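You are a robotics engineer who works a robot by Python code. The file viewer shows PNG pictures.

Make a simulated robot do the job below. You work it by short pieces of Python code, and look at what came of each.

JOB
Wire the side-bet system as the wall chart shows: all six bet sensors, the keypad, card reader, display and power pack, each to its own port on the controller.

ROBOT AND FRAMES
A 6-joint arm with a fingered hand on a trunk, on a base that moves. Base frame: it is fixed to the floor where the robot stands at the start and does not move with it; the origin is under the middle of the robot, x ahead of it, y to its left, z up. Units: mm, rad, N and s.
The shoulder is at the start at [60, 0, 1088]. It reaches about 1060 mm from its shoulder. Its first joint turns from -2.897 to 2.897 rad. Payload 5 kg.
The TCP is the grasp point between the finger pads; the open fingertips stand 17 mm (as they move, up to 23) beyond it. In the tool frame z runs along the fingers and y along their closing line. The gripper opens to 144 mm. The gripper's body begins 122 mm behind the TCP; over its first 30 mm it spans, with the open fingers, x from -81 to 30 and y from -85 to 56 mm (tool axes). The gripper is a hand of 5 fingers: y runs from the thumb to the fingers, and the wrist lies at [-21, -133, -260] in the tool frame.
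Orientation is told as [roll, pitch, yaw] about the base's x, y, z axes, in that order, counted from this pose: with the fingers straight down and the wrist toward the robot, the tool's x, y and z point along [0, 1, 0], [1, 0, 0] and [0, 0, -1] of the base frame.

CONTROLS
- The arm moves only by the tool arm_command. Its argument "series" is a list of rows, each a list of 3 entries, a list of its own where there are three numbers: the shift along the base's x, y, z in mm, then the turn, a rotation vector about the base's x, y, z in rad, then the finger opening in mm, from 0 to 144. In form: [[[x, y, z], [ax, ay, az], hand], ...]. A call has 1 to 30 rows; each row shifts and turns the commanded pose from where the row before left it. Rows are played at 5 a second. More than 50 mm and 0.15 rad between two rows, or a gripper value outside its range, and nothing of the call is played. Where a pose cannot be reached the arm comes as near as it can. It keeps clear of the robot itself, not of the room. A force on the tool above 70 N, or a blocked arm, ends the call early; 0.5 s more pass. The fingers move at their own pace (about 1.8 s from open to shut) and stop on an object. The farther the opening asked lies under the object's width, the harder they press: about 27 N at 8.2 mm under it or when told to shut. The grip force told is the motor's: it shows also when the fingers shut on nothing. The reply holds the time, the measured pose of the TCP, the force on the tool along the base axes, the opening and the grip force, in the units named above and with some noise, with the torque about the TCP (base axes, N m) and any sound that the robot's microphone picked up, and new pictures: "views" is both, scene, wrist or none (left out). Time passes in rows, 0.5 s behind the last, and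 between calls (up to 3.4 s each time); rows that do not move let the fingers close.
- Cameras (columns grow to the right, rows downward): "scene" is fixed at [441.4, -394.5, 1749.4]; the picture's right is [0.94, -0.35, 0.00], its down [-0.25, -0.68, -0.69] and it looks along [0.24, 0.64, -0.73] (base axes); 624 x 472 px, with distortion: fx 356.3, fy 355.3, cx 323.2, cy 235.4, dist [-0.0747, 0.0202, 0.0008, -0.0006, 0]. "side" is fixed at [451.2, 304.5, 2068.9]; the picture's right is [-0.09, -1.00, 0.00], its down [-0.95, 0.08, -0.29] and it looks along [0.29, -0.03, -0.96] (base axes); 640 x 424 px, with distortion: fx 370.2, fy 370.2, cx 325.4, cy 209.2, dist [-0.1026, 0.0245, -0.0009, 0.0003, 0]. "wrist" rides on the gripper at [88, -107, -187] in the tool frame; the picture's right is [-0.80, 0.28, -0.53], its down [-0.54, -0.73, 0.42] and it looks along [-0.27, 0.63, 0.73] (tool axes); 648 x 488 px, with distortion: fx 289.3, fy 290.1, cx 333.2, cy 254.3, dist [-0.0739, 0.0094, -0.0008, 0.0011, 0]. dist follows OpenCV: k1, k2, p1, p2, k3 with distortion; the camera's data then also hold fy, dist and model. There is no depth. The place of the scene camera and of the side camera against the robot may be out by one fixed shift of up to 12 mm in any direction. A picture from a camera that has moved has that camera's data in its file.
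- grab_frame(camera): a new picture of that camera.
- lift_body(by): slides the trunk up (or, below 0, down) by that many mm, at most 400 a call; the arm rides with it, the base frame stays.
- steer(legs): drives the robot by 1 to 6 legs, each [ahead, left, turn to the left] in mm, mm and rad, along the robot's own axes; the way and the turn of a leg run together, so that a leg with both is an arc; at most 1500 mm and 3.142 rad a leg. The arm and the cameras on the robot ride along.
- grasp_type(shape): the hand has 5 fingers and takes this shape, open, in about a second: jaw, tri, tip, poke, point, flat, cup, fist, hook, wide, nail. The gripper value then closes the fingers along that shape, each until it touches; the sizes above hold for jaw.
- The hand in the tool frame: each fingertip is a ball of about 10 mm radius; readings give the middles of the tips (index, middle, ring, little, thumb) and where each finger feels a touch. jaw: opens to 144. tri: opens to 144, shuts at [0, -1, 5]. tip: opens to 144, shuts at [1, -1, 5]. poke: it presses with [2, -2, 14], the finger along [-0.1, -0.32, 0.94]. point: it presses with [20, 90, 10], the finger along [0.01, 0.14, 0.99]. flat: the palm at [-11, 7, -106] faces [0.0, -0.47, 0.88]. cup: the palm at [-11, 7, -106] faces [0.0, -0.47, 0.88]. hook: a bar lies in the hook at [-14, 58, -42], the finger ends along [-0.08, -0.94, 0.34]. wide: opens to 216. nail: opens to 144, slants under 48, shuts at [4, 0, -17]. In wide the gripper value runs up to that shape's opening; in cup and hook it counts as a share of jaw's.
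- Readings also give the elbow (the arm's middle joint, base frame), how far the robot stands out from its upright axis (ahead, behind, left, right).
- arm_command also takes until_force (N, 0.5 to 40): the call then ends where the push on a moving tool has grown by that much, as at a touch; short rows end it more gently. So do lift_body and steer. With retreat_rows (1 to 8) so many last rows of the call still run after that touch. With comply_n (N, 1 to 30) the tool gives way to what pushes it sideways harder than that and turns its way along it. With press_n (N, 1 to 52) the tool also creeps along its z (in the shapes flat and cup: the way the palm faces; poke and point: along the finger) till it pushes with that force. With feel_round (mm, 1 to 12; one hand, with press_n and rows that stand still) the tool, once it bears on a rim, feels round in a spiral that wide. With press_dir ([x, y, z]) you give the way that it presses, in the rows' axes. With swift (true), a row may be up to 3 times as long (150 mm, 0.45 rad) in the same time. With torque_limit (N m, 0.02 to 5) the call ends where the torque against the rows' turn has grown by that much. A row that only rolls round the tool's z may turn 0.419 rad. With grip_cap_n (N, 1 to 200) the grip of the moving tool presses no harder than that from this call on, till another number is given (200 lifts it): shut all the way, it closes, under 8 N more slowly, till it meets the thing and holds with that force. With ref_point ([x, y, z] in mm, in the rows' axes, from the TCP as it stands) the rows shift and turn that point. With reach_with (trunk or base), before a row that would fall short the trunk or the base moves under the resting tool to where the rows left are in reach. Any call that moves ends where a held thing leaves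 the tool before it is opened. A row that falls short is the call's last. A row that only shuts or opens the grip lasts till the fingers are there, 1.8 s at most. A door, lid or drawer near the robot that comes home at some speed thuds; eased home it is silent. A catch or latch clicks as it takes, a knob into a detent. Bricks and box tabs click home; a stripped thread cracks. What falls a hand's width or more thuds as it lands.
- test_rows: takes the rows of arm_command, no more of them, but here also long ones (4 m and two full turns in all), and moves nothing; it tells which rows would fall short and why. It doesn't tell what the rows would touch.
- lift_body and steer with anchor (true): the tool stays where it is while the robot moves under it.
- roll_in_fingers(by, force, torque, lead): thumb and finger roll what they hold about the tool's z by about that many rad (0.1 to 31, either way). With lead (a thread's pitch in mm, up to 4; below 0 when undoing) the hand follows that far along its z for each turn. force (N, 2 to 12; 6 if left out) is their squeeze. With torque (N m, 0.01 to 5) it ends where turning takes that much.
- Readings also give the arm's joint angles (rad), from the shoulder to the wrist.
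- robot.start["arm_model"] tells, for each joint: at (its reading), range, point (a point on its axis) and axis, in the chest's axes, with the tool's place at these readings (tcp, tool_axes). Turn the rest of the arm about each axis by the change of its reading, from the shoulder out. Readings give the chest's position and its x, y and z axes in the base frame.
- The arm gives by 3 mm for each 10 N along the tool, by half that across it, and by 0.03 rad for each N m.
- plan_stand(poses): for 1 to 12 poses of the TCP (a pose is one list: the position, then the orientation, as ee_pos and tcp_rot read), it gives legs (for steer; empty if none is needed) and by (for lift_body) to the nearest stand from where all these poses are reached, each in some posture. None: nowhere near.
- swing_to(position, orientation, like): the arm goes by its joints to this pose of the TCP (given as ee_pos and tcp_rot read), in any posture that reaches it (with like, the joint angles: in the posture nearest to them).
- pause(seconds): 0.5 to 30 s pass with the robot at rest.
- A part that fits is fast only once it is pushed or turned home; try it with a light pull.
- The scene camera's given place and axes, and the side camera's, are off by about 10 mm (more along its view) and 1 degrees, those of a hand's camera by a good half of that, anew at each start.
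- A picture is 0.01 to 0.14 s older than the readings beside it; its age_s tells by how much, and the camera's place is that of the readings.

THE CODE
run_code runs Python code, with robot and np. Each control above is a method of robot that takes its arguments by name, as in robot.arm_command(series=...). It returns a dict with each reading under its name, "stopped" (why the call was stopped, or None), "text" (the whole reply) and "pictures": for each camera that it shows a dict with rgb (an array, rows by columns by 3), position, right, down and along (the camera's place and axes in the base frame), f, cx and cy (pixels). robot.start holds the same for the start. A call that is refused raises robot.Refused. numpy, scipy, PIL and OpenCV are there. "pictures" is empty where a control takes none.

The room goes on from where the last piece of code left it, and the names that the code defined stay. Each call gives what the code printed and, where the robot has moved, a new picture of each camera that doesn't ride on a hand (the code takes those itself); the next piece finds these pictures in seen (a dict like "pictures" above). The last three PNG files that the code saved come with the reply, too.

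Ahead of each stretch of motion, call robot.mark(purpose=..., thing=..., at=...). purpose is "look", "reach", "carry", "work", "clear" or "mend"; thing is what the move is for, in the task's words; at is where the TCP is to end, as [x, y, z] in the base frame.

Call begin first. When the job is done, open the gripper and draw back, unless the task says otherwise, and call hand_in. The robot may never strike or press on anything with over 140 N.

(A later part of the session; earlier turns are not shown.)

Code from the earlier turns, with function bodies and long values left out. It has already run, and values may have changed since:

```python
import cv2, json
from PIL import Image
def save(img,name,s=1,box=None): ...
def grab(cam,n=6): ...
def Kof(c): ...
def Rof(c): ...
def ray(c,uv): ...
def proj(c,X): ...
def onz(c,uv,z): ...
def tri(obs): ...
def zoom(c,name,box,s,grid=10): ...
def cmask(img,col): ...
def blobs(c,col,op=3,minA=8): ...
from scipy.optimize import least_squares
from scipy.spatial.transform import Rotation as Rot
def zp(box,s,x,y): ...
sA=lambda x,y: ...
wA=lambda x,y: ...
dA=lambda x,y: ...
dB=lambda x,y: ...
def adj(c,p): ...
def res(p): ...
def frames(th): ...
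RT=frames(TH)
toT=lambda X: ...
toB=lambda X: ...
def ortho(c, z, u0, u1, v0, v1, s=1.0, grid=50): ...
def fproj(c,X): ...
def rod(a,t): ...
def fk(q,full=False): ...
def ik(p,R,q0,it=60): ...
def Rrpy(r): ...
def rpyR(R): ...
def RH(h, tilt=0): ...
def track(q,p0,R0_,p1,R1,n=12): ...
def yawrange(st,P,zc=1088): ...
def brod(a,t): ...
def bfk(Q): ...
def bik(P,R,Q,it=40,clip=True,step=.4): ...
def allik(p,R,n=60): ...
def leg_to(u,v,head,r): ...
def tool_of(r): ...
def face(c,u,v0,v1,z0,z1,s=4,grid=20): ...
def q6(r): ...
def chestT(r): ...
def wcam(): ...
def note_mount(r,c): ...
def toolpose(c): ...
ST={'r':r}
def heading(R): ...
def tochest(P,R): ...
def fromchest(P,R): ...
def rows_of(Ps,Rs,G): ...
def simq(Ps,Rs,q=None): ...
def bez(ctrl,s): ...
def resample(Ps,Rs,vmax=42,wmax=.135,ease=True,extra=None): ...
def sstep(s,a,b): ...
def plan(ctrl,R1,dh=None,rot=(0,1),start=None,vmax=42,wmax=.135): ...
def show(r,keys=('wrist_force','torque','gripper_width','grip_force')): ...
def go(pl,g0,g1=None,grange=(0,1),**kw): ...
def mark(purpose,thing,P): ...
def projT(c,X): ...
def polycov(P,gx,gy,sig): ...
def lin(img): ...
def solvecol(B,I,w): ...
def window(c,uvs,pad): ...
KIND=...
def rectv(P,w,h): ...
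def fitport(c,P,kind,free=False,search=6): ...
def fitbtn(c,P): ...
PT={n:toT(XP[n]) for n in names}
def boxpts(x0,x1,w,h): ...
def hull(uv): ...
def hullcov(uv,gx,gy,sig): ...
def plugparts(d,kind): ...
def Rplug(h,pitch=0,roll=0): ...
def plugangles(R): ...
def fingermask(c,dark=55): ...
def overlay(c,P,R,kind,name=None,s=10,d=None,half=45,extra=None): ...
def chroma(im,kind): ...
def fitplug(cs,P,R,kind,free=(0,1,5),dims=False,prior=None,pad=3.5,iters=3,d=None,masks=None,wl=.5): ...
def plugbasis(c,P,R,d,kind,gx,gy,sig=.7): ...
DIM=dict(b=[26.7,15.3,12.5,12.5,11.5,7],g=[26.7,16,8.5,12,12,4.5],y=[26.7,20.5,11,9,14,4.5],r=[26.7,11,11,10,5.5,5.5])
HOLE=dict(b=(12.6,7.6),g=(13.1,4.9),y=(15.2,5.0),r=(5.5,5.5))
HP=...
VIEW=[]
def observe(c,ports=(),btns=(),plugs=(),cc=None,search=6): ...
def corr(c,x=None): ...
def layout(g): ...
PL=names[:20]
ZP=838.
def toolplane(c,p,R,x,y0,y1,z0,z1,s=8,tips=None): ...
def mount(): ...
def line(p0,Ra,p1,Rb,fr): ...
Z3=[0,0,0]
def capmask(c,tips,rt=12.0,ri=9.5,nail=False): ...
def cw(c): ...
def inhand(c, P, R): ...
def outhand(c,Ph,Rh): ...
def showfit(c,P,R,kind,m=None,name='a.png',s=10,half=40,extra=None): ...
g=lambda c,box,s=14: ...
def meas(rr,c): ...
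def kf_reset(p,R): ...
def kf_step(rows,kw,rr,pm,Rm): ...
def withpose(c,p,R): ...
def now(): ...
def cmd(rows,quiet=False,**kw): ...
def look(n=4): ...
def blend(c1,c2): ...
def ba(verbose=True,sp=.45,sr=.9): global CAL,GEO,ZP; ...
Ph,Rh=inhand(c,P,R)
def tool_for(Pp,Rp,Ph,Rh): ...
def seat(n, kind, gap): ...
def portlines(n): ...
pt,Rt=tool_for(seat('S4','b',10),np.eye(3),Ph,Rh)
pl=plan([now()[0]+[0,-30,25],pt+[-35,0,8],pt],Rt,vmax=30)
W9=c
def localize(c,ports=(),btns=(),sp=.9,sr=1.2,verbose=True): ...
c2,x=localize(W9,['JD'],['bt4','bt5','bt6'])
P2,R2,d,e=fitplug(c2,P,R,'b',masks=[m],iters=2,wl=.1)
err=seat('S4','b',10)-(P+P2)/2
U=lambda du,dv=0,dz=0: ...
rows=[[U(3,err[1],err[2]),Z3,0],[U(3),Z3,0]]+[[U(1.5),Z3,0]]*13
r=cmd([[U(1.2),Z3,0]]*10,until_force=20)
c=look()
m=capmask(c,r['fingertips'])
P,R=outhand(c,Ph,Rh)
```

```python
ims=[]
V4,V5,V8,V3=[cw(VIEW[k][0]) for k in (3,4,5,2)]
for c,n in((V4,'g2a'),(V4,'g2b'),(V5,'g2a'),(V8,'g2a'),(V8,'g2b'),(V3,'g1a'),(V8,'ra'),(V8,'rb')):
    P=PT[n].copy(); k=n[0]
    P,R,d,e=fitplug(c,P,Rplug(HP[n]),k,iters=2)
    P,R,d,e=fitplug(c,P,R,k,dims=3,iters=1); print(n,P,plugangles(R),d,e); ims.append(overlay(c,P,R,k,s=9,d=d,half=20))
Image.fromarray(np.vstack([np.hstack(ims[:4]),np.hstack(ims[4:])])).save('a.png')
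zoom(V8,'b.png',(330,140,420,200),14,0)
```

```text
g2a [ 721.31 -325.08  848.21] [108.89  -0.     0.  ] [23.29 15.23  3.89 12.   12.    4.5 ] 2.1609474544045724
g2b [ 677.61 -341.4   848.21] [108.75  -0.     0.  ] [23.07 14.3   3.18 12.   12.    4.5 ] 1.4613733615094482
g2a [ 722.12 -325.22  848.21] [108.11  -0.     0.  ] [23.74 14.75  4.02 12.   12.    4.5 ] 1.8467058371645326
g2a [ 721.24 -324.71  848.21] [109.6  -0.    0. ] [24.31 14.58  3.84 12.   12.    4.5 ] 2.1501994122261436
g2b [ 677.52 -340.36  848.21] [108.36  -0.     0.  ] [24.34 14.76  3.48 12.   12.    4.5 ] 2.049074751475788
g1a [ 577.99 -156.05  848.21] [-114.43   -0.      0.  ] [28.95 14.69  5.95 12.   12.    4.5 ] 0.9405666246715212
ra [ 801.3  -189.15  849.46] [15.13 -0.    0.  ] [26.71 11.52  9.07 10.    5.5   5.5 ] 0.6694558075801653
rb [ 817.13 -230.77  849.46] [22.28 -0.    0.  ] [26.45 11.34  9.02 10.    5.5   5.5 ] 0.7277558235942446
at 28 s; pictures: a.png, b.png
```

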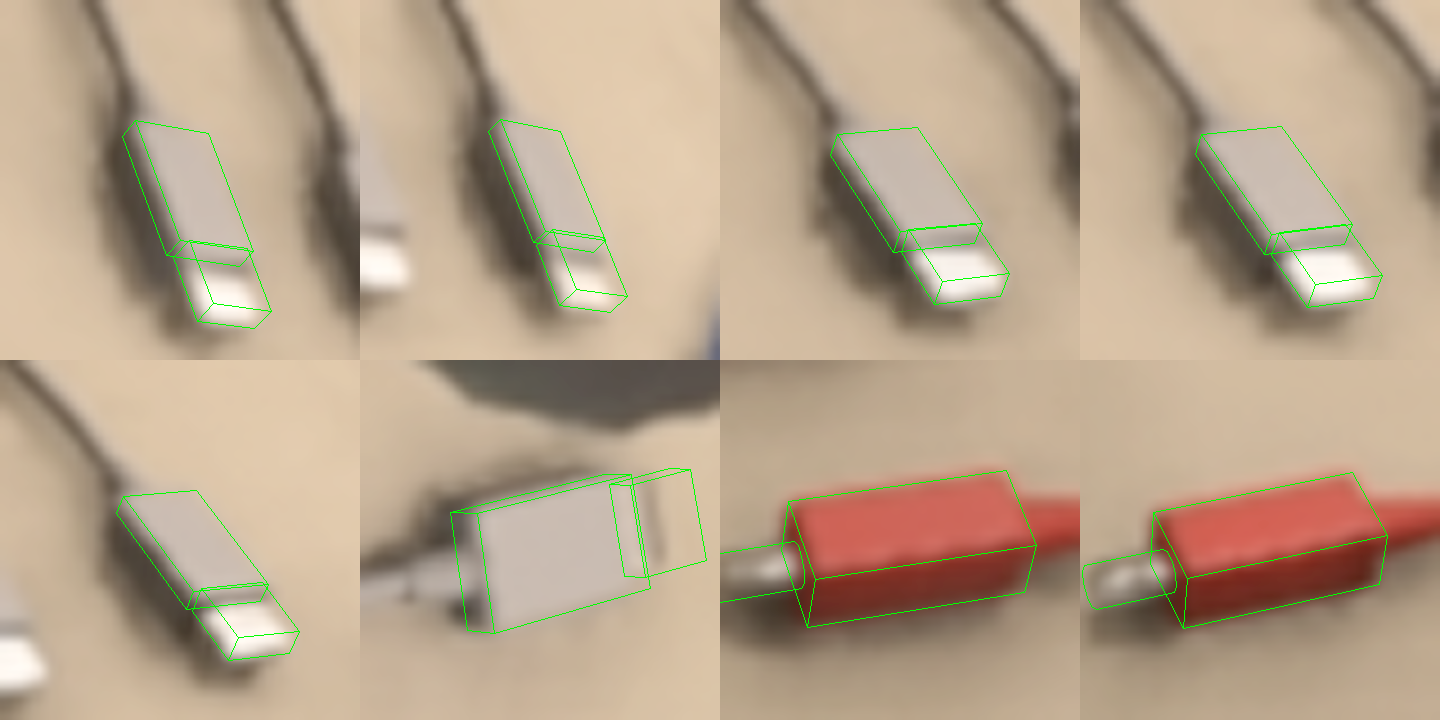

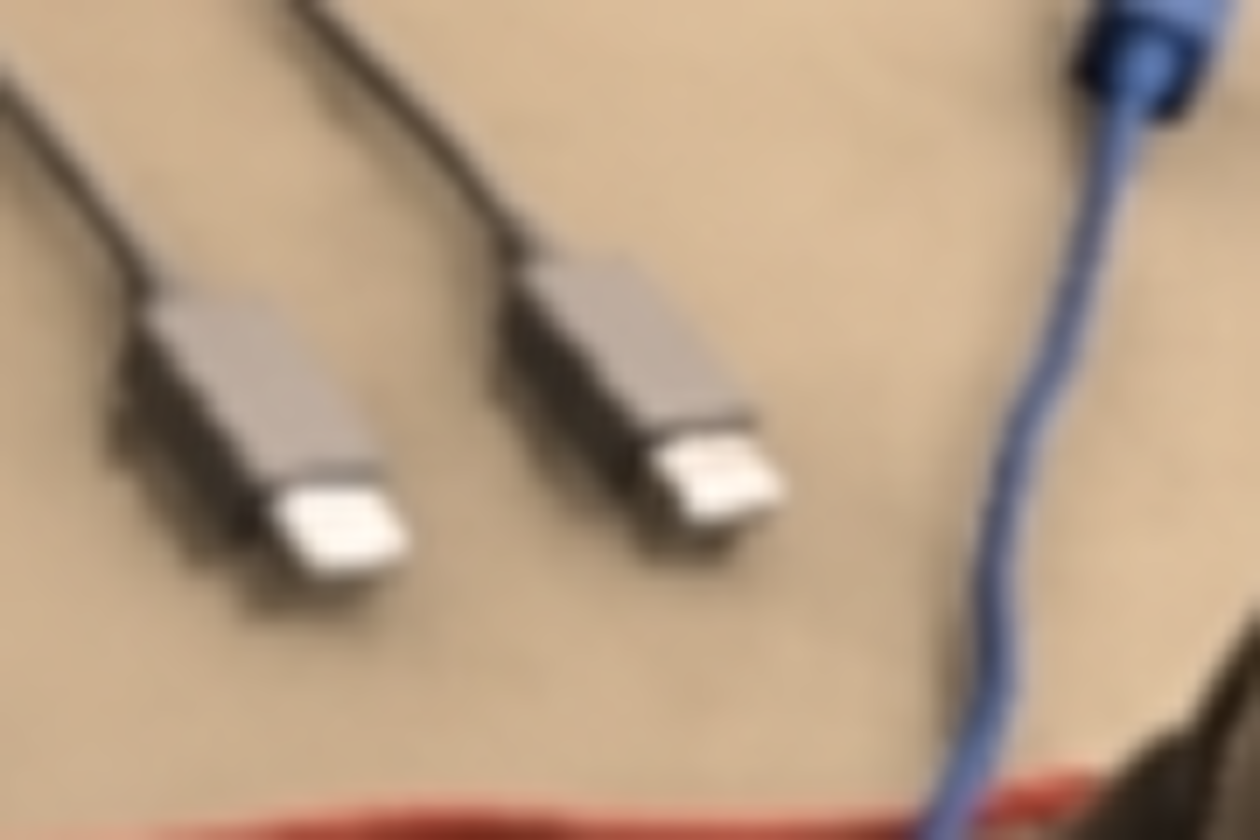

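```python
HP.update(g2a=109,g2b=108.5,g1a=-114.5,ya=111.7,yb=109)
def sols(P,R,stand=None):
    if stand is None: p,Rc=tochest(P,R)
    else: p,Rc=P-np.array(stand),R
    return [q for q in allik(p,Rc) if q[4]>0]
for tl in (20,10):
    print('tilt',tl)
    for n in ['S1','S2','S3','S5','S6','PP','KP','CR','JD','DC','C','TV']:
        print(' ',n,[q.round(2).tolist() for q in sols(PT[n]-[15,0,-7],RH(0,tl))])
    for n in PL:
        print(' ',n,[q.round(2).tolist() for q in sols(PT[n]+[0,0,8],RH(HP[n],tl))])
```

```text
tilt 20
  S1 [[-0.74, 0.78, 1.37, -1.18, 1.59, 2.25]]
  S2 [[-0.64, 0.65, 1.59, -1.17, 1.43, 2.31]]
  S3 [[-0.52, 0.55, 1.76, -1.19, 1.29, 2.35]]
  S5 [[0.51, 0.54, 1.78, -1.25, 0.52, 1.99]]
  S6 [[0.63, 0.64, 1.61, -1.08, 0.47, 1.75]]
  PP [[-0.59, 0.75, 1.19, -1.23, 1.68, 1.97]]
  KP [[-0.29, 0.5, 1.6, -1.19, 1.29, 2.03]]
  CR [[0.1, 0.44, 1.68, -1.15, 0.96, 1.9]]
  JD [[0.48, 0.62, 1.41, -0.94, 0.75, 1.52]]
  DC [[-0.38, 0.47, 1.89, -1.23, 1.16, 2.37]]
  C [[-0.13, 0.39, 2.01, -1.3, 0.95, 2.35]]
  TV [[0.22, 0.41, 1.98, -1.36, 0.71, 2.25]]
  b1a [[-0.59, 0.76, 1.47, -0.15, 1.83, -2.65]]
  b1b [[-0.67, 0.72, 1.54, -0.09, 1.77, -2.61]]
  b2a [[-0.69, 0.52, 1.9, -1.48, 0.31, 2.18]]
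  b2b [[-0.73, 0.45, 2.01, -1.66, 0.28, 2.35]]
  b3a [[-0.11, 0.92, 1.18, -0.79, 2.19, 2.9]]
  b3b []
  b4a [[-0.04, 0.27, 2.29, 0.58, 1.15, -2.22]]
  b4b [[0.03, 0.28, 2.28, 0.41, 1.26, -2.34]]
  b5a [[0.02, 0.46, 1.99, -1.27, 1.08, 2.47]]
  b5b [[0.11, 0.43, 2.05, -1.3, 1.02, 2.49]]
  b6a [[0.81, 1.01, 1.02, -1.17, 2.04, 2.32]]
  b6b [[0.84, 0.9, 1.22, -1.1, 1.93, 2.43]]
  ra [[0.51, 0.39, 2.12, -1.84, 0.28, 2.53]]
  rb [[0.61, 0.46, 2.0, -1.93, 0.12, 2.52]]
  ya [[0.54, 0.14, 2.49, 0.98, 0.88, -2.06]]
  yb []
  g1a [[0.47, 0.56, 1.83, -0.83, 1.71, 2.85]]
  g1b [[0.51, 0.5, 1.93, -0.75, 1.68, 2.94]]
  g2a [[1.03, 0.99, 1.07, 0.25, 1.6, -1.99]]
  g2b [[1.09, 0.95, 1.13, 0.22, 1.62, -2.05]]
tilt 10
  S1 [[-0.7, 0.85, 1.2, -1.13, 1.75, 1.96]]
  S2 [[-0.6, 0.71, 1.44, -1.1, 1.58, 2.03]]
  S3 [[-0.49, 0.61, 1.61, -1.1, 1.43, 2.05]]
  S5 [[0.48, 0.6, 1.63, -1.09, 0.75, 1.62]]
  S6 [[0.59, 0.7, 1.46, -0.99, 0.73, 1.44]]
  PP [[-0.56, 0.87, 0.95, -1.24, 1.91, 1.65]]
  KP [[-0.27, 0.59, 1.42, -1.14, 1.49, 1.73]]
  CR [[0.09, 0.54, 1.5, -1.09, 1.19, 1.59]]
  JD [[0.45, 0.72, 1.21, -0.95, 1.03, 1.26]]
  DC [[-0.36, 0.53, 1.74, -1.12, 1.3, 2.05]]
  C [[-0.12, 0.46, 1.86, -1.16, 1.11, 2.01]]
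  TV [[0.2, 0.48, 1.83, -1.18, 0.9, 1.87]]
  b1a [[-0.55, 0.65, 1.63, 0.0, 1.64, -2.72]]
  b1b [[-0.63, 0.61, 1.7, 0.05, 1.59, -2.69]]
  b2a [[-0.74, 0.56, 1.78, -1.16, 0.53, 1.68]]
  b2b [[-0.79, 0.49, 1.89, -1.24, 0.49, 1.77]]
  b3a [[-0.05, 0.85, 1.27, -0.63, 2.08, 2.83]]
  b3b [[-0.08, 0.74, 1.48, -0.54, 1.94, 2.91]]
  b4a [[-0.07, 0.15, 2.41, 0.71, 0.99, -2.3]]
  b4b [[0.03, 0.15, 2.41, 0.53, 1.11, -2.44]]
  b5a [[0.05, 0.52, 1.85, -1.13, 1.21, 2.15]]
  b5b [[0.13, 0.48, 1.91, -1.15, 1.15, 2.15]]
  b6a [[0.87, 1.06, 0.9, -1.13, 2.16, 2.08]]
  b6b [[0.9, 0.93, 1.14, -1.04, 2.02, 2.22]]
  ra [[0.45, 0.42, 2.01, -1.33, 0.46, 1.88]]
  rb [[0.54, 0.48, 1.91, -1.2, 0.32, 1.64]]
  ya []
  yb []
  g1a [[0.55, 0.54, 1.81, -0.74, 1.71, 2.66]]
  g1b [[0.59, 0.47, 1.93, -0.66, 1.67, 2.75]]
  g2a [[1.01, 0.84, 1.3, 0.37, 1.34, -2.04]]
  g2b [[1.08, 0.81, 1.35, 0.35, 1.36, -2.11]]
at 28 s; pictures: none, as the robot has not moved
```

```python
MID=np.array([.8,-1.7,4.8]); RTIP=8.9
def fwd(h): return np.array([np.cos(np.radians(h)),np.sin(np.radians(h)),0])
def grip_pose(P,h,tilt,back):
    Rg=RH(h,tilt); Pg=np.array(P,float)-back*fwd(h); Pg[2]=ZP+RTIP+.5
    return Pg-Rg@MID,Rg
def check(pl,lim=2.98):
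    Qs,E=simq(pl[0],pl[1]); print('rows',len(E),'maxerr %.1f'%E.max(),'max dq %.2f'%np.abs(np.diff(Qs,axis=0)).max(),'qmax',Qs.max(0).round(2),'qmin',Qs.min(0).round(2),'end',Qs[-1].round(2)); return E.max()<1
def join(a,b):
    return np.vstack([a[0],b[0][1:]]),np.concatenate([a[1],b[1][1:]]),np.linspace(0,1,len(a[0])+len(b[0])-1)
def release(w,back=2.5):
    p,R=now(); mark('clear','seated plug',p+[-15,0,35]); return cmd([[U(-back),Z3,w],[Z3,Z3,w]])
release(23)
p,R=now(); pg,Rg=grip_pose(PT['g1a'],-114.5,20,4)
pl=plan([p+[-15,0,60],p+[-90,0,90],pg+[0,0,110],pg+[0,0,26]],Rg,rot=(.12,.92))
if check(pl):
    mark('reach','plug of the grey lead for the keypad',pg)
    r=go(pl,23,26); c=look(); zoom(c,'a.png',(0,0,648,488),2,0); zoom(c,'b.png',(240,270,400,410),7); W10=c
```

```text
t 29.4 stop None | tcp [ 853.73 -191.55  885.09] h -0.63 z-axis [19.55 -0.21] | [-0.3, -0.3, 0.4] [0.0, -0.01, -0.02] 22.5 0.0 q [ 0.38  0.46  1.9  -1.34  0.61  2.15]
    ["joints allow a turn about the tool's z of: [2.967, -0.349]"]
rows 19 maxerr 0.0 max dq 0.13 qmax [ 0.45  0.51  1.96 -0.85  1.92  2.81] qmin [ 0.27  0.31  1.72 -1.34  0.61  2.06] end [ 0.45  0.51  1.83 -0.85  1.78  2.81]
t 34.1 stop None | tcp [ 581.94 -146.3   883.56] h -114.49 z-axis [ -8.14 -17.87] | [1.2, 0.2, -0.1] [0.01, -0.02, 0.03] 24.2 0.2 q [ 0.46  0.51  1.83 -0.85  1.78  2.81]
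    ["joints allow a turn about the tool's z of: [0.349, -2.269]"]
at 34 s; pictures: scene, side, a.png, b.png
```

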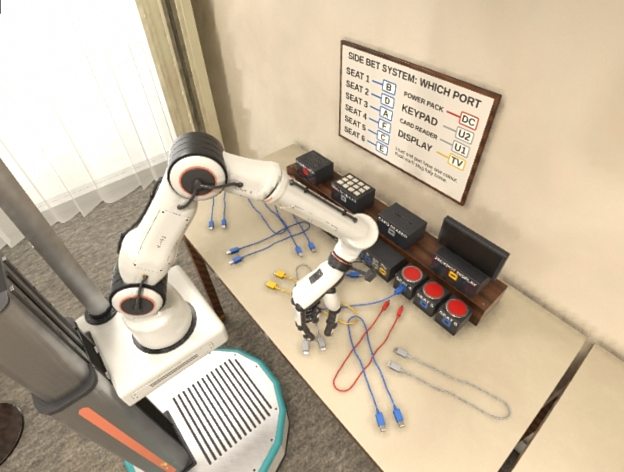

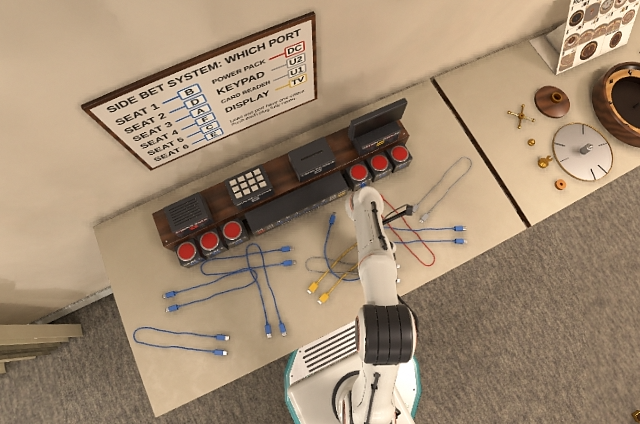

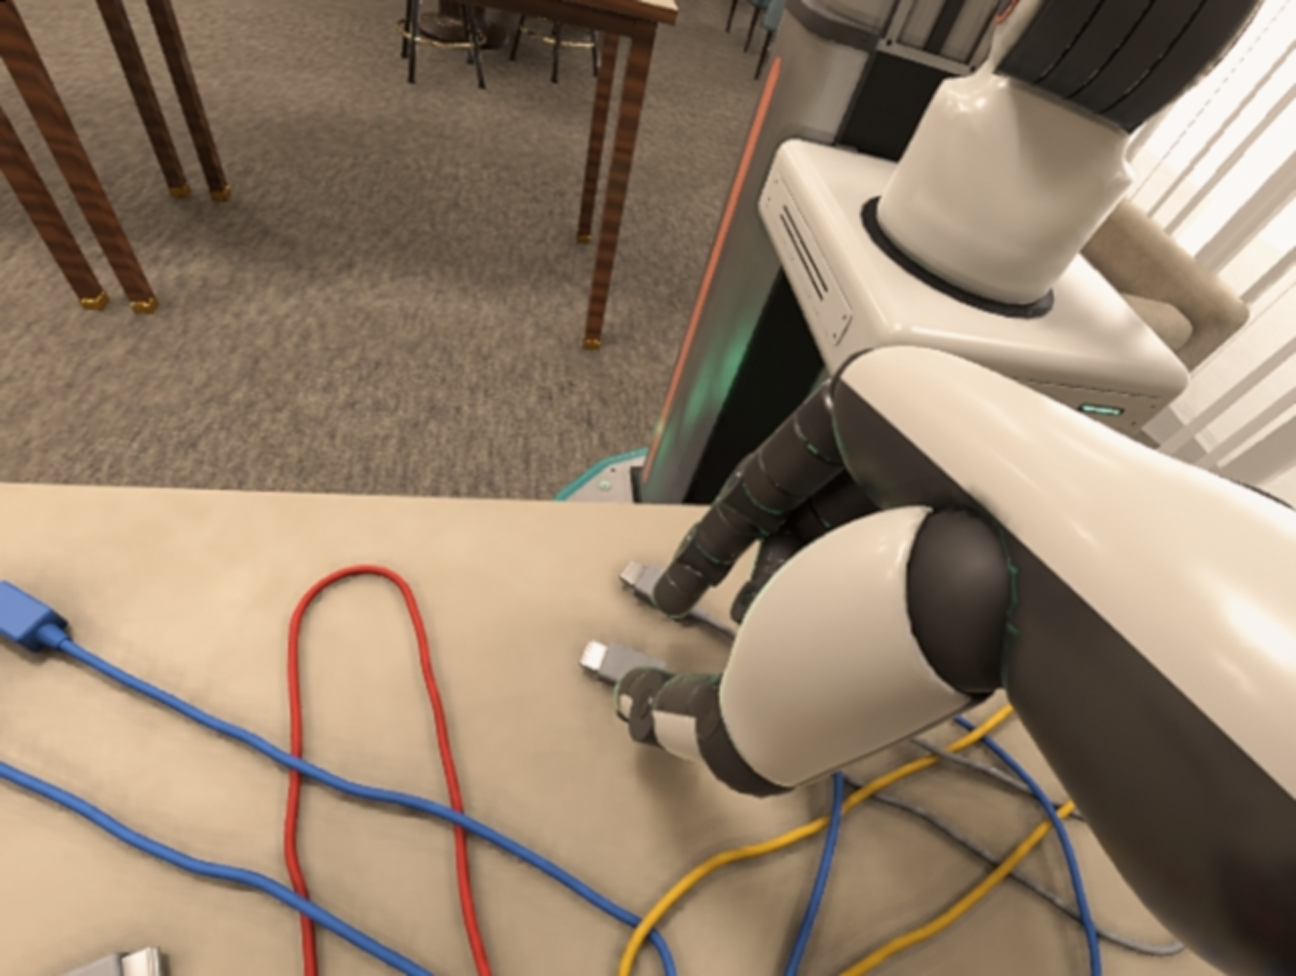

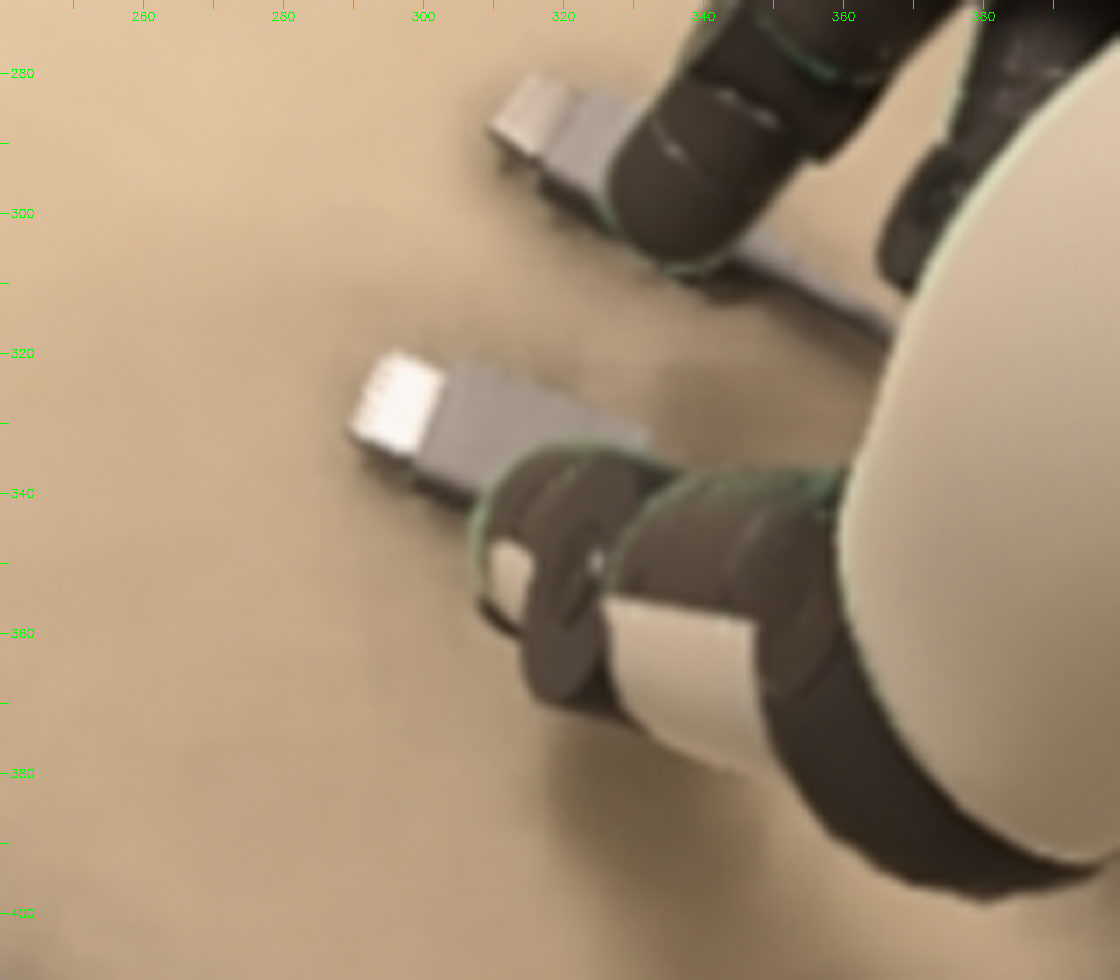

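```python
def fitplug(cs,P,R,kind,free=(0,1,5),dims=False,prior=None,pad=3.5,iters=3,d=None,masks=None,wl=.3):
    if isinstance(cs,dict): cs=[cs]
    P=np.array(P,float); d=np.array(DIM[kind] if d is None else d,float); free=list(free); P00=P.copy();R00=R.copy()
    masks=masks or [fingermask(c) if c['f']<300 and kind!='g' else np.zeros(c['rgb'].shape[:2],bool) for c in cs]
    di=[] if not dims else (list(range(dims)) if isinstance(dims,int) else list(dims)); nd=len(di)
    def unpack(p):
        x=np.zeros(6);x[free]=p[:len(free)]; d2=d.copy(); d2[di]+=p[len(free):]
        return P+x[:3],R@Rot.from_rotvec(np.radians(x[3:])*3).as_matrix(),d2
    pr=np.array([.85,.85,.85,.85,0,0]); lam=np.array([2,2,2,2,.5,.5]); lo=np.array([.45,.45,.45,.45,-9,-9])
    if kind=='g': pr=np.array([.4,.2,.9,.7,.5,0]); lam=np.array([1,1,3,1,.2,.5]); lo=np.array([-.2,-.2,.5,0,-9,-9])
    for it in range(iters):
        sig=[2.5,1.3,.7,.7,.7][it+max(0,3-iters)]; data=[]
        for c,m in zip(cs,masks):
            uv=projT(c,P+np.vstack(plugparts(d,kind)[:2])@R.T); pd=pad+(sig-.7)*3; gx,gy=window(c,uv,pd+1)
            k=(hullcov(uv,gx,gy,pd/2)>.023)&~m[gy,gx]; gx,gy=gx[k],gy[k]
            im=c['rgb'].astype(np.float32)/255
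            if sig>.75:
                sb=np.sqrt(sig**2-.49); wv=(~m).astype(np.float32)
                im=cv2.GaussianBlur(im*wv[...,None],(0,0),sb)/(cv2.GaussianBlur(wv,(0,0),sb)[...,None]+1e-4)
            I=im[gy,gx].astype(float); ch=chroma(I,kind); ch=ch-np.percentile(ch,25); data.append((c,gx,gy,I,ch/np.percentile(ch,92)))
        def res(p):
            P2,R2,d2=unpack(p); out=[]
            for c,gx,gy,I,ch in data:
                B,bi=plugbasis(c,P2,R2,d2,kind,gx,gy,sig); body,tip,rel,bg=bi
                if sig<2: out.append((solvecol(B,I.mean(1,keepdims=True),np.ones(len(gx)))[:,0]-I.mean(1))/.04*wl)
                tp=B[:,tip[-1]] if kind=='g' else B[:,tip].sum(1)
                Bc=np.stack([B[:,k] for k in body]+[B[:,rel],tp,B[:,bg]],1)
                co=np.maximum(np.linalg.solve(Bc.T@Bc+np.diag(lam),Bc.T@ch+lam*pr),lo)
                out.append((Bc@co-ch)/.08)
            if prior is not None:
                out.append(np.r_[(P2-P00),np.degrees(Rot.from_matrix(R00.T@R2).as_rotvec())]/np.array(prior)*2)
            return np.concatenate(out)
        p0=np.zeros(len(free)+nd)
        def jac(p):
            e=res(p); return np.stack([(res(p+.02*v)-e)/.02 for v in np.eye(len(p))],1)
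        so=least_squares(res,p0,jac=jac,loss='soft_l1',max_nfev=25,xtol=1e-3,ftol=1e-5)
        P,R,d=unpack(so.x)
    return P,R,d,float(np.sqrt(np.mean(so.fun**2)))
DIM['g']=[26,15.5,8.5,11,12,4.5]
c=W10; m=capmask(c,ST['r']['fingertips']); ims=[]
P,R,d,e=fitplug(c,PT['g1a'],Rplug(-114.5),'g',masks=[m]); print(P,plugangles(R),e)
P,R,d,e=fitplug(c,P,R,'g',masks=[m],dims=[1,2,3,4],iters=1,wl=.7); print(P,plugangles(R),d,e); ims.append(overlay(c,P,R,'g',s=9,d=d,half=30))
for cc,n in((V8,'g2a'),(V3,'g1a')):
    P2,R2,d,e=fitplug(cc,PT[n],Rplug(HP[n]),'g',iters=2); P2,R2,d,e=fitplug(cc,P2,R2,'g',dims=[0,1,2,3],iters=1,wl=.7); print(P2,plugangles(R2),d,e); ims.append(overlay(cc,P2,R2,'g',s=9,d=d,half=30))
Image.fromarray(np.hstack(ims)).save('a.png'); print(PT['g1a'])
```

```text
[ 582.8  -152.18  848.21] [-114.41   -0.      0.  ] 1.1833633958946066
[ 582.17 -154.24  848.21] [-115.14   -0.      0.  ] [26.   15.66  9.57  8.23 11.86  4.5 ] 0.7876501823353361
[ 722.06 -320.69  848.21] [107.19  -0.     0.  ] [26.76 15.73  7.35 11.31 12.    4.5 ] 0.9940082112088617
[ 579.65 -153.75  848.21] [-113.5   -0.     0. ] [26.14 15.66  7.74  5.62 12.    4.5 ] 0.7955611754473798
[ 580.98 -152.74  848.21]
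at 34 s; pictures: a.png
```

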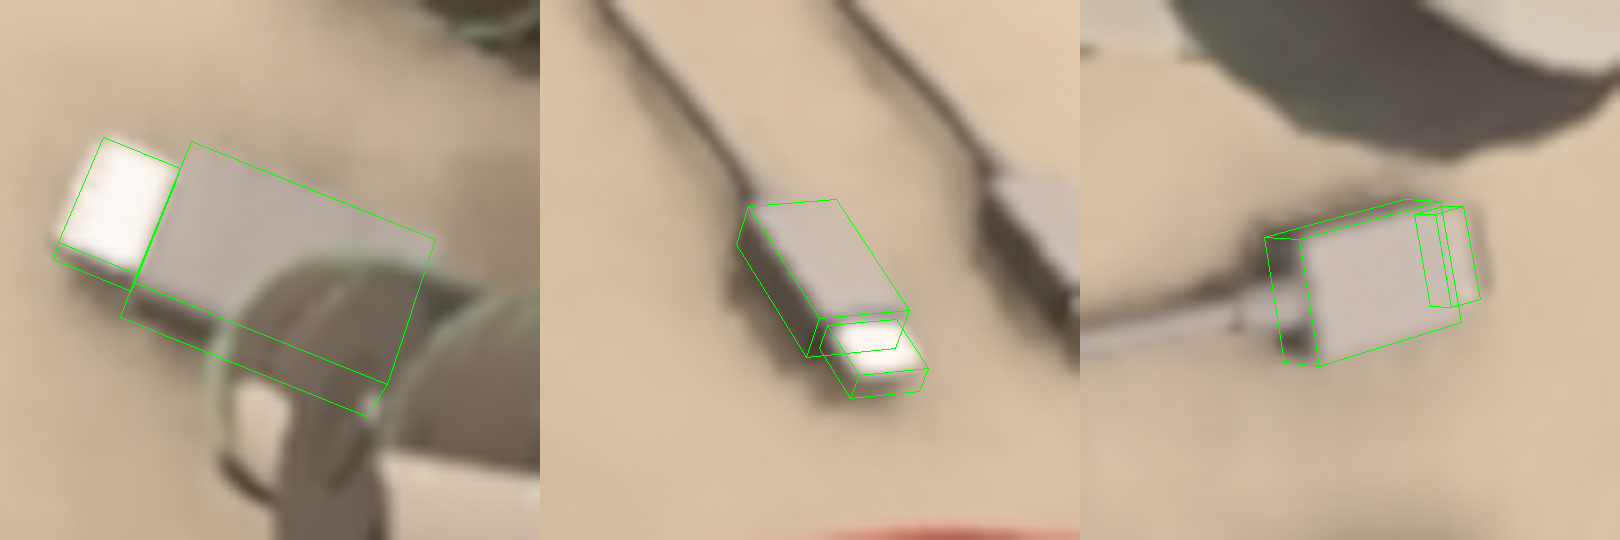

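```python
DIM['g']=[26.2,15.7,8.2,10.5,12,4.5]
def descend(P,h,tilt,back,w,above=1.0):
    pg,Rg=grip_pose(P,h,tilt,back); p,R=now()
    Ps,Rs,_=line(p,R,pg+[0,0,above+3],Rg,[.25,.55,.8,1])
    Ps[1:,:2]=p[:2]+(pg[:2]-p[:2])*np.array([.5,.9,1,1])[:,None]
    Ps=np.vstack([Ps,pg+[0,0,above+1.2],pg+[0,0,above]]); Rs=np.concatenate([Rs,[Rg]*2])
    return cmd(rows_of(Ps,Rs,np.full(len(Ps),w)),until_force=4)
def pinch(w,n=2.5,cap=15):
    return cmd([[Z3,Z3,w]]*3+[[Z3,Z3,0],[Z3,Z3,0]],press_n=n,press_dir=[0,0,-1],grip_cap_n=cap)
PG=np.array([582.3,-153.8,ZP+4.1])
r=descend(PG,-115,20,4,26)
r=pinch(26,3,12); print(r['fingertips'])
c=look(); m=capmask(c,r['fingertips']); P,R,d,e=fitplug(c,PG,Rplug(-115),'g',masks=[m],iters=2); Ph,Rh=inhand(c,P,R); print(P,plugangles(R),e,Ph)
showfit(c,P,R,'g',m,'a.png',12); W11=c
```

```text
t 35.7 stop None | tcp [ 583.63 -147.28  858.49] h -114.98 z-axis [ -8.24 -17.71] | [-0.3, -0.6, 0.8] [-0.01, -0.02, 0.01] 24.2 0.0 q [ 0.46  0.56  1.82 -0.82  1.72  2.85]
    ["joints allow a turn about the tool's z of: [0.175, -2.269]"]
t 37.2 stop None | tcp [ 583.56 -147.13  858.42] h -114.98 z-axis [ -8.21 -17.69] | [-0.1, 0.4, 1.5] [-0.03, -0.03, -0.01] 7.4 11.5 q [ 0.46  0.56  1.82 -0.82  1.72  2.85]
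    ['mean force: [0.18, -0.02, 2.71]', 'touch: [[-0.6, 5.4, 8.7], -, -, -, [-4.1, -13.5, 11.7]]', "joints allow a turn about the tool's z of: [0.175, -2.269]"]
[[1.6, 14.4, 7.1], [-12.6, -4.6, -66.7], [-34.7, -10.1, -77.8], [-52.4, -12.5, -87.9], [-0.3, -18.9, 5.4]]
[ 582.49 -154.28  848.06] [-115.48   -0.      0.  ] 1.3794822400478717 [ 2.86 -2.01 12.86]
at 37 s; pictures: scene, side, a.png
```

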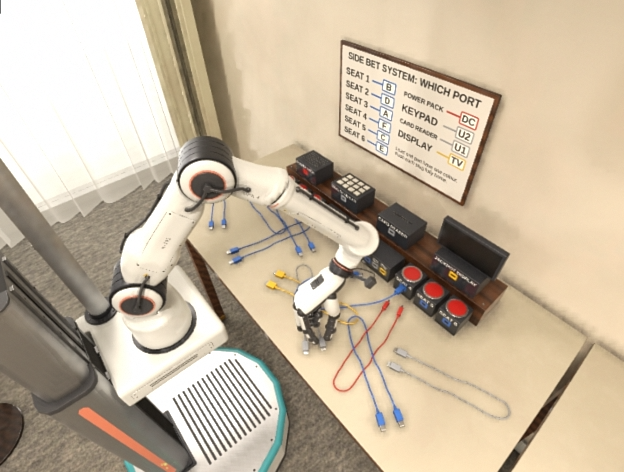

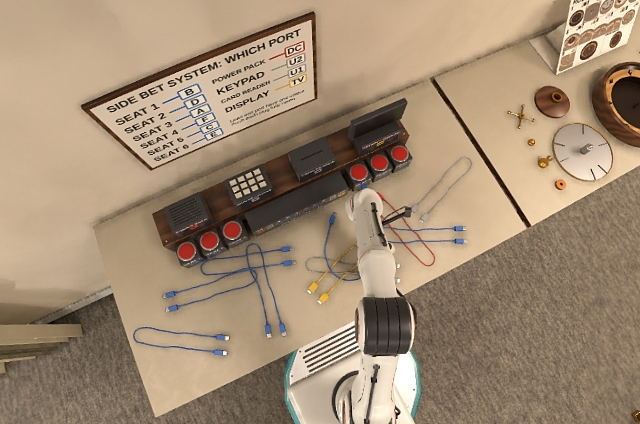

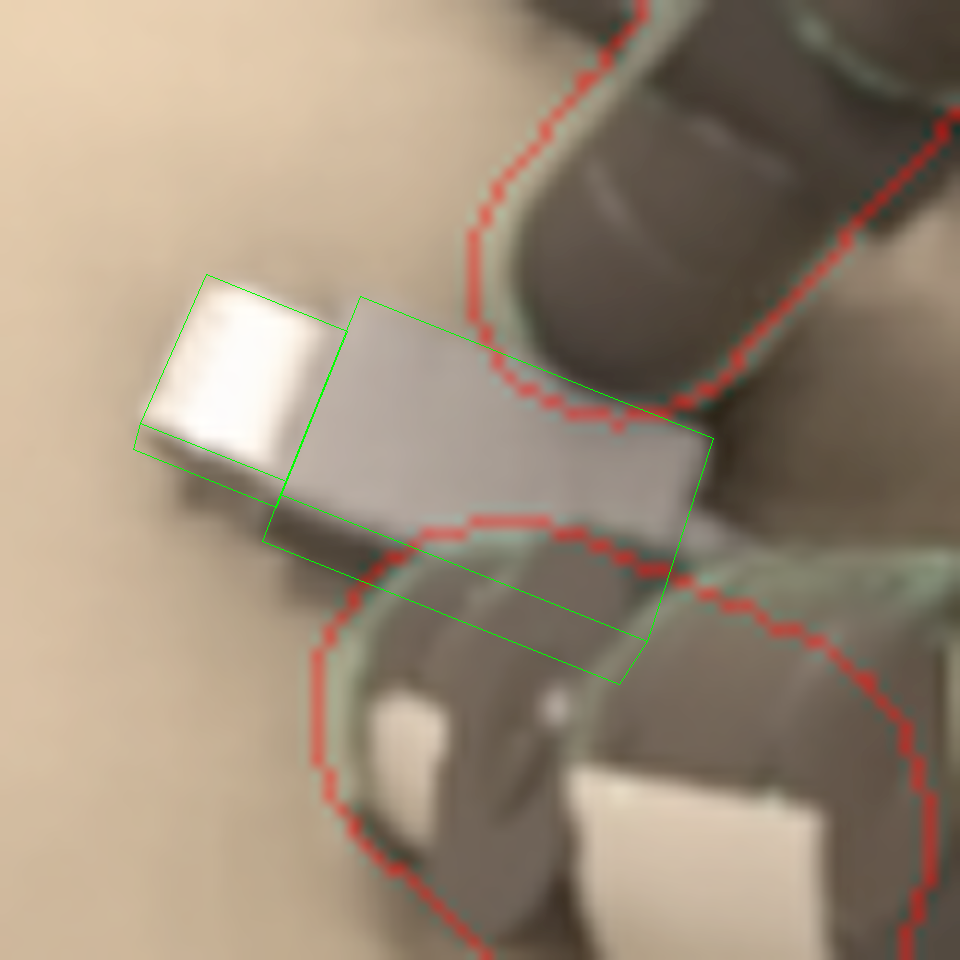

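```python
def lift(dz=24):
    p,Rt=now(); return cmd(rows_of(*line(p,Rt,p+[0,0,dz],Rt,[.15,.55,1])[:2],[0]*4))
mark('carry','grey plug to the keypad',PT['KP']-[40,0,-10])
r=lift(); print(r['fingertips'])
c=look(); m=capmask(c,r['fingertips']); P0,R=outhand(c,Ph,Rh); P,R,d,e=fitplug(c,P0,R,'g',masks=[m],iters=2); print(P0,P,plugangles(R),e,inhand(c,P,R)[0]); W12=c
i1=showfit(c,P0,R,'g',m,None,8)
S=corr(grab('scene',8)); i2=overlay(S,P0,R,'g',None,16,half=20)
Image.fromarray(np.hstack([i1,i2])).save('a.png')
box=(282,295,352,345); Image.fromarray(np.vstack([g(W11,box,12),g(W12,box,12)])).save('b.png')
```

```text
t 38.3 stop None | tcp [ 583.49 -146.91  881.7 ] h -114.97 z-axis [ -8.18 -17.66] | [-0.4, 0.1, -0.1] [-0.01, 0.01, -0.02] 7.6 5.5 q [ 0.46  0.52  1.82 -0.84  1.78  2.81]
    ['touch: [[0.8, -0.7, 7.1], -, -, -, [-4.2, -12.1, 12.5]]', "joints allow a turn about the tool's z of: [0.349, -2.269]"]
[[1.8, 6.7, 4.1], [-12.2, -3.3, -80.2], [-34.7, -7.8, -89.8], [-51.7, -8.1, -98.1], [0.0, -13.5, 3.9]]
[ 582.34 -154.15  870.57] [ 587.2  -157.29  870.57] [-113.87   -0.05    0.01] 1.2051031949213222 [ 3.6  -7.73 13.13]
at 38 s; pictures: scene, side, a.png, b.png
```

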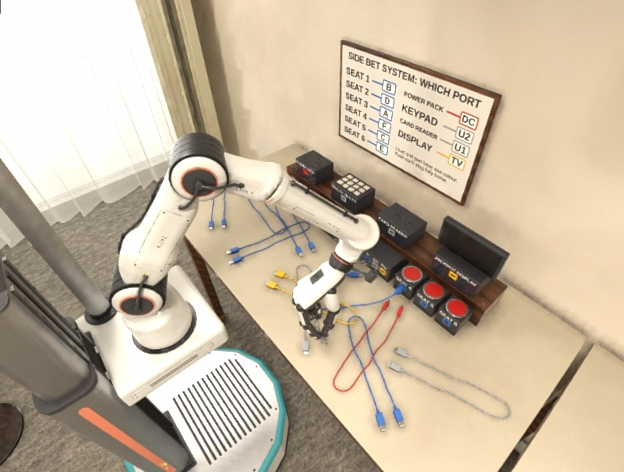

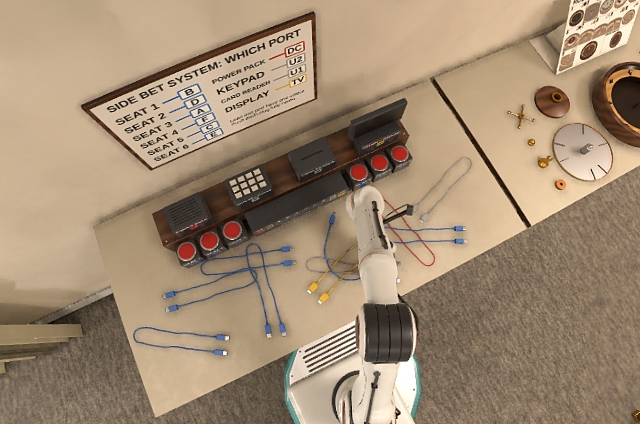

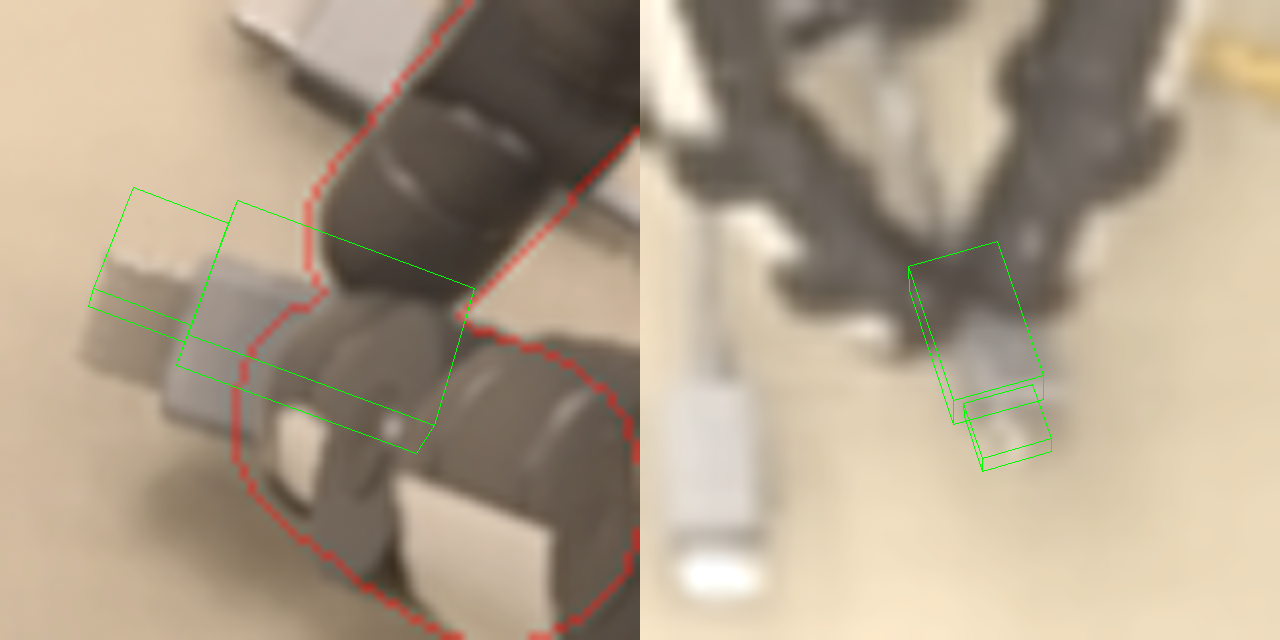

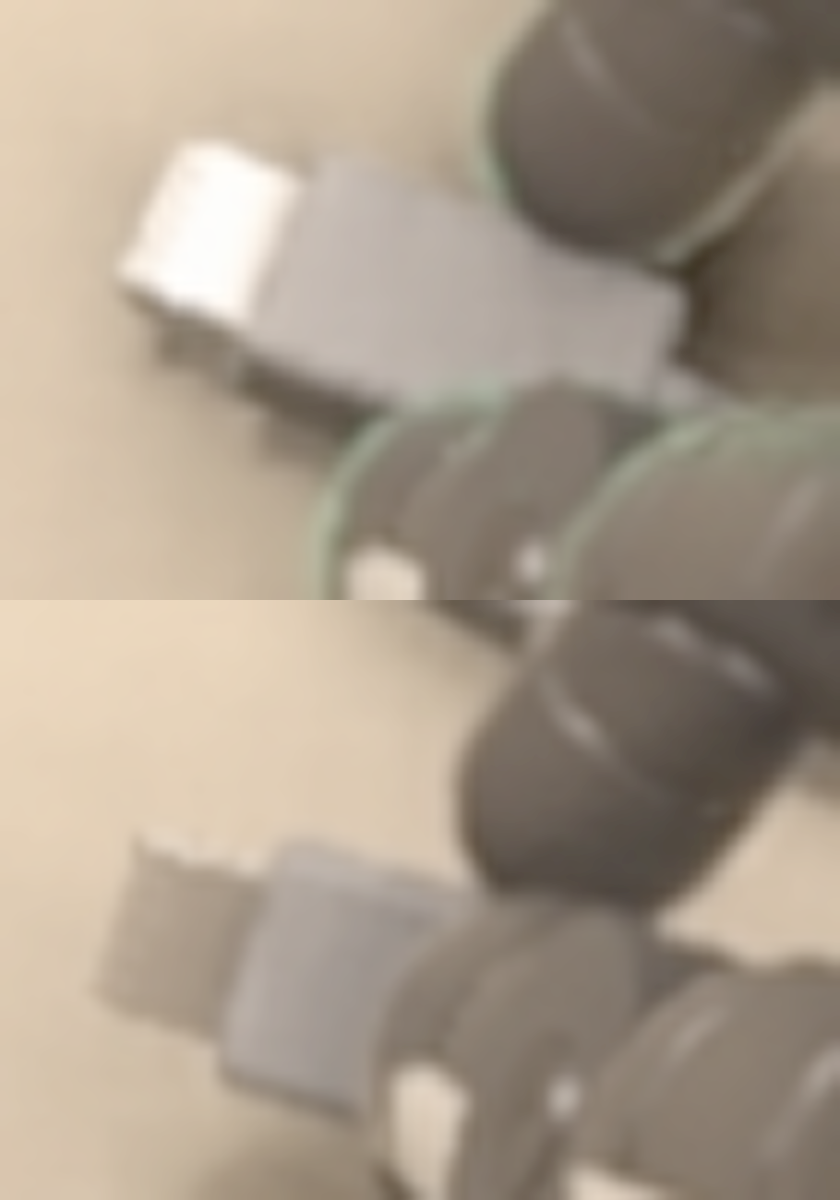

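```python
P,R,d,e=fitplug(W12,P0+[3,-1,0],Rplug(-115,0,-45),'g',masks=[m],iters=2,free=(0,1,3,5),wl=.6); print(P,plugangles(R),e)
mark('mend','grey plug for the keypad, set down to grip anew',now()[0]-[0,0,18])
r=cmd([[U(0,0,-5),Z3,0]]*2+[[U(0,0,-1.5),Z3,0]]*8,until_force=1.5)
r=cmd([[Z3,Z3,24],[Z3,Z3,24]])
c=look(); W13=c
# thumb joint in the nail shape, from the earlier picture
p4,R4=toolpose(VIEW[3][0]); o=R4.T@(RT@V4['position']-p4)
for uv in((335,339),(336,362),(333,378),(309,385),(321,345),(320,360)):
    dd=R4.T@(RT@ray(V4,uv)); print(uv,[(o+dd*(z-o[2])/dd[2]).round(0).tolist() for z in(-19,-30,-40,-50)])
zoom(c,'a.png',(240,270,400,410),6)
```

```text
[ 585.43 -156.52  870.57] [-109.59   -4.95  -39.02] 1.1759654700394562
t 40.4 stop stopped in row 8: the force on the tool changed by as much as was asked; the commanded pose now lies on the row's line, as far along as the tool got | tcp [ 583.64 -146.64  865.95] h -114.97 z-axis [ -8.17 -17.64] | [0.1, -0.9, -1.4] [0.0, 0.0, 0.0] 2.6 5.3 q [ 0.46  0.55  1.82 -0.83  1.74  2.84]
    ['touch: [[0.8, -0.7, 8.3], -, -, -, [-1.9, -10.8, 12.6]]', "joints allow a turn about the tool's z of: [0.175, -2.269]", "stopped in row 8: the force on the tool changed by as much as was asked; the commanded pose now lies on the row's line, as far along as the tool got"]
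t 42.1 stop None | tcp [ 583.74 -146.47  865.75] h -114.97 z-axis [ -8.17 -17.62] | [-0.4, -0.4, -0.3] [-0.01, 0.01, -0.01] 25.2 0.1 q [ 0.46  0.55  1.82 -0.83  1.74  2.84]
    ['mean force: [-0.02, -0.14, 0.07]', "joints allow a turn about the tool's z of: [0.175, -2.269]"]
(335, 339) [[2.0, -23.0, -19.0], [7.0, -28.0, -30.0], [13.0, -33.0, -40.0], [18.0, -38.0, -50.0]]
(336, 362) [[-4.0, -37.0, -19.0], [2.0, -42.0, -30.0], [7.0, -46.0, -40.0], [13.0, -50.0, -50.0]]
(333, 378) [[-5.0, -48.0, -19.0], [1.0, -52.0, -30.0], [6.0, -55.0, -40.0], [12.0, -58.0, -50.0]]
(309, 385) [[10.0, -59.0, -19.0], [15.0, -62.0, -30.0], [19.0, -64.0, -40.0], [24.0, -67.0, -50.0]]
(321, 345) [[11.0, -32.0, -19.0], [16.0, -37.0, -30.0], [20.0, -41.0, -40.0], [25.0, -45.0, -50.0]]
(320, 360) [[8.0, -41.0, -19.0], [13.0, -45.0, -30.0], [18.0, -49.0, -40.0], [23.0, -53.0, -50.0]]
at 42 s; pictures: scene, side, a.png
```

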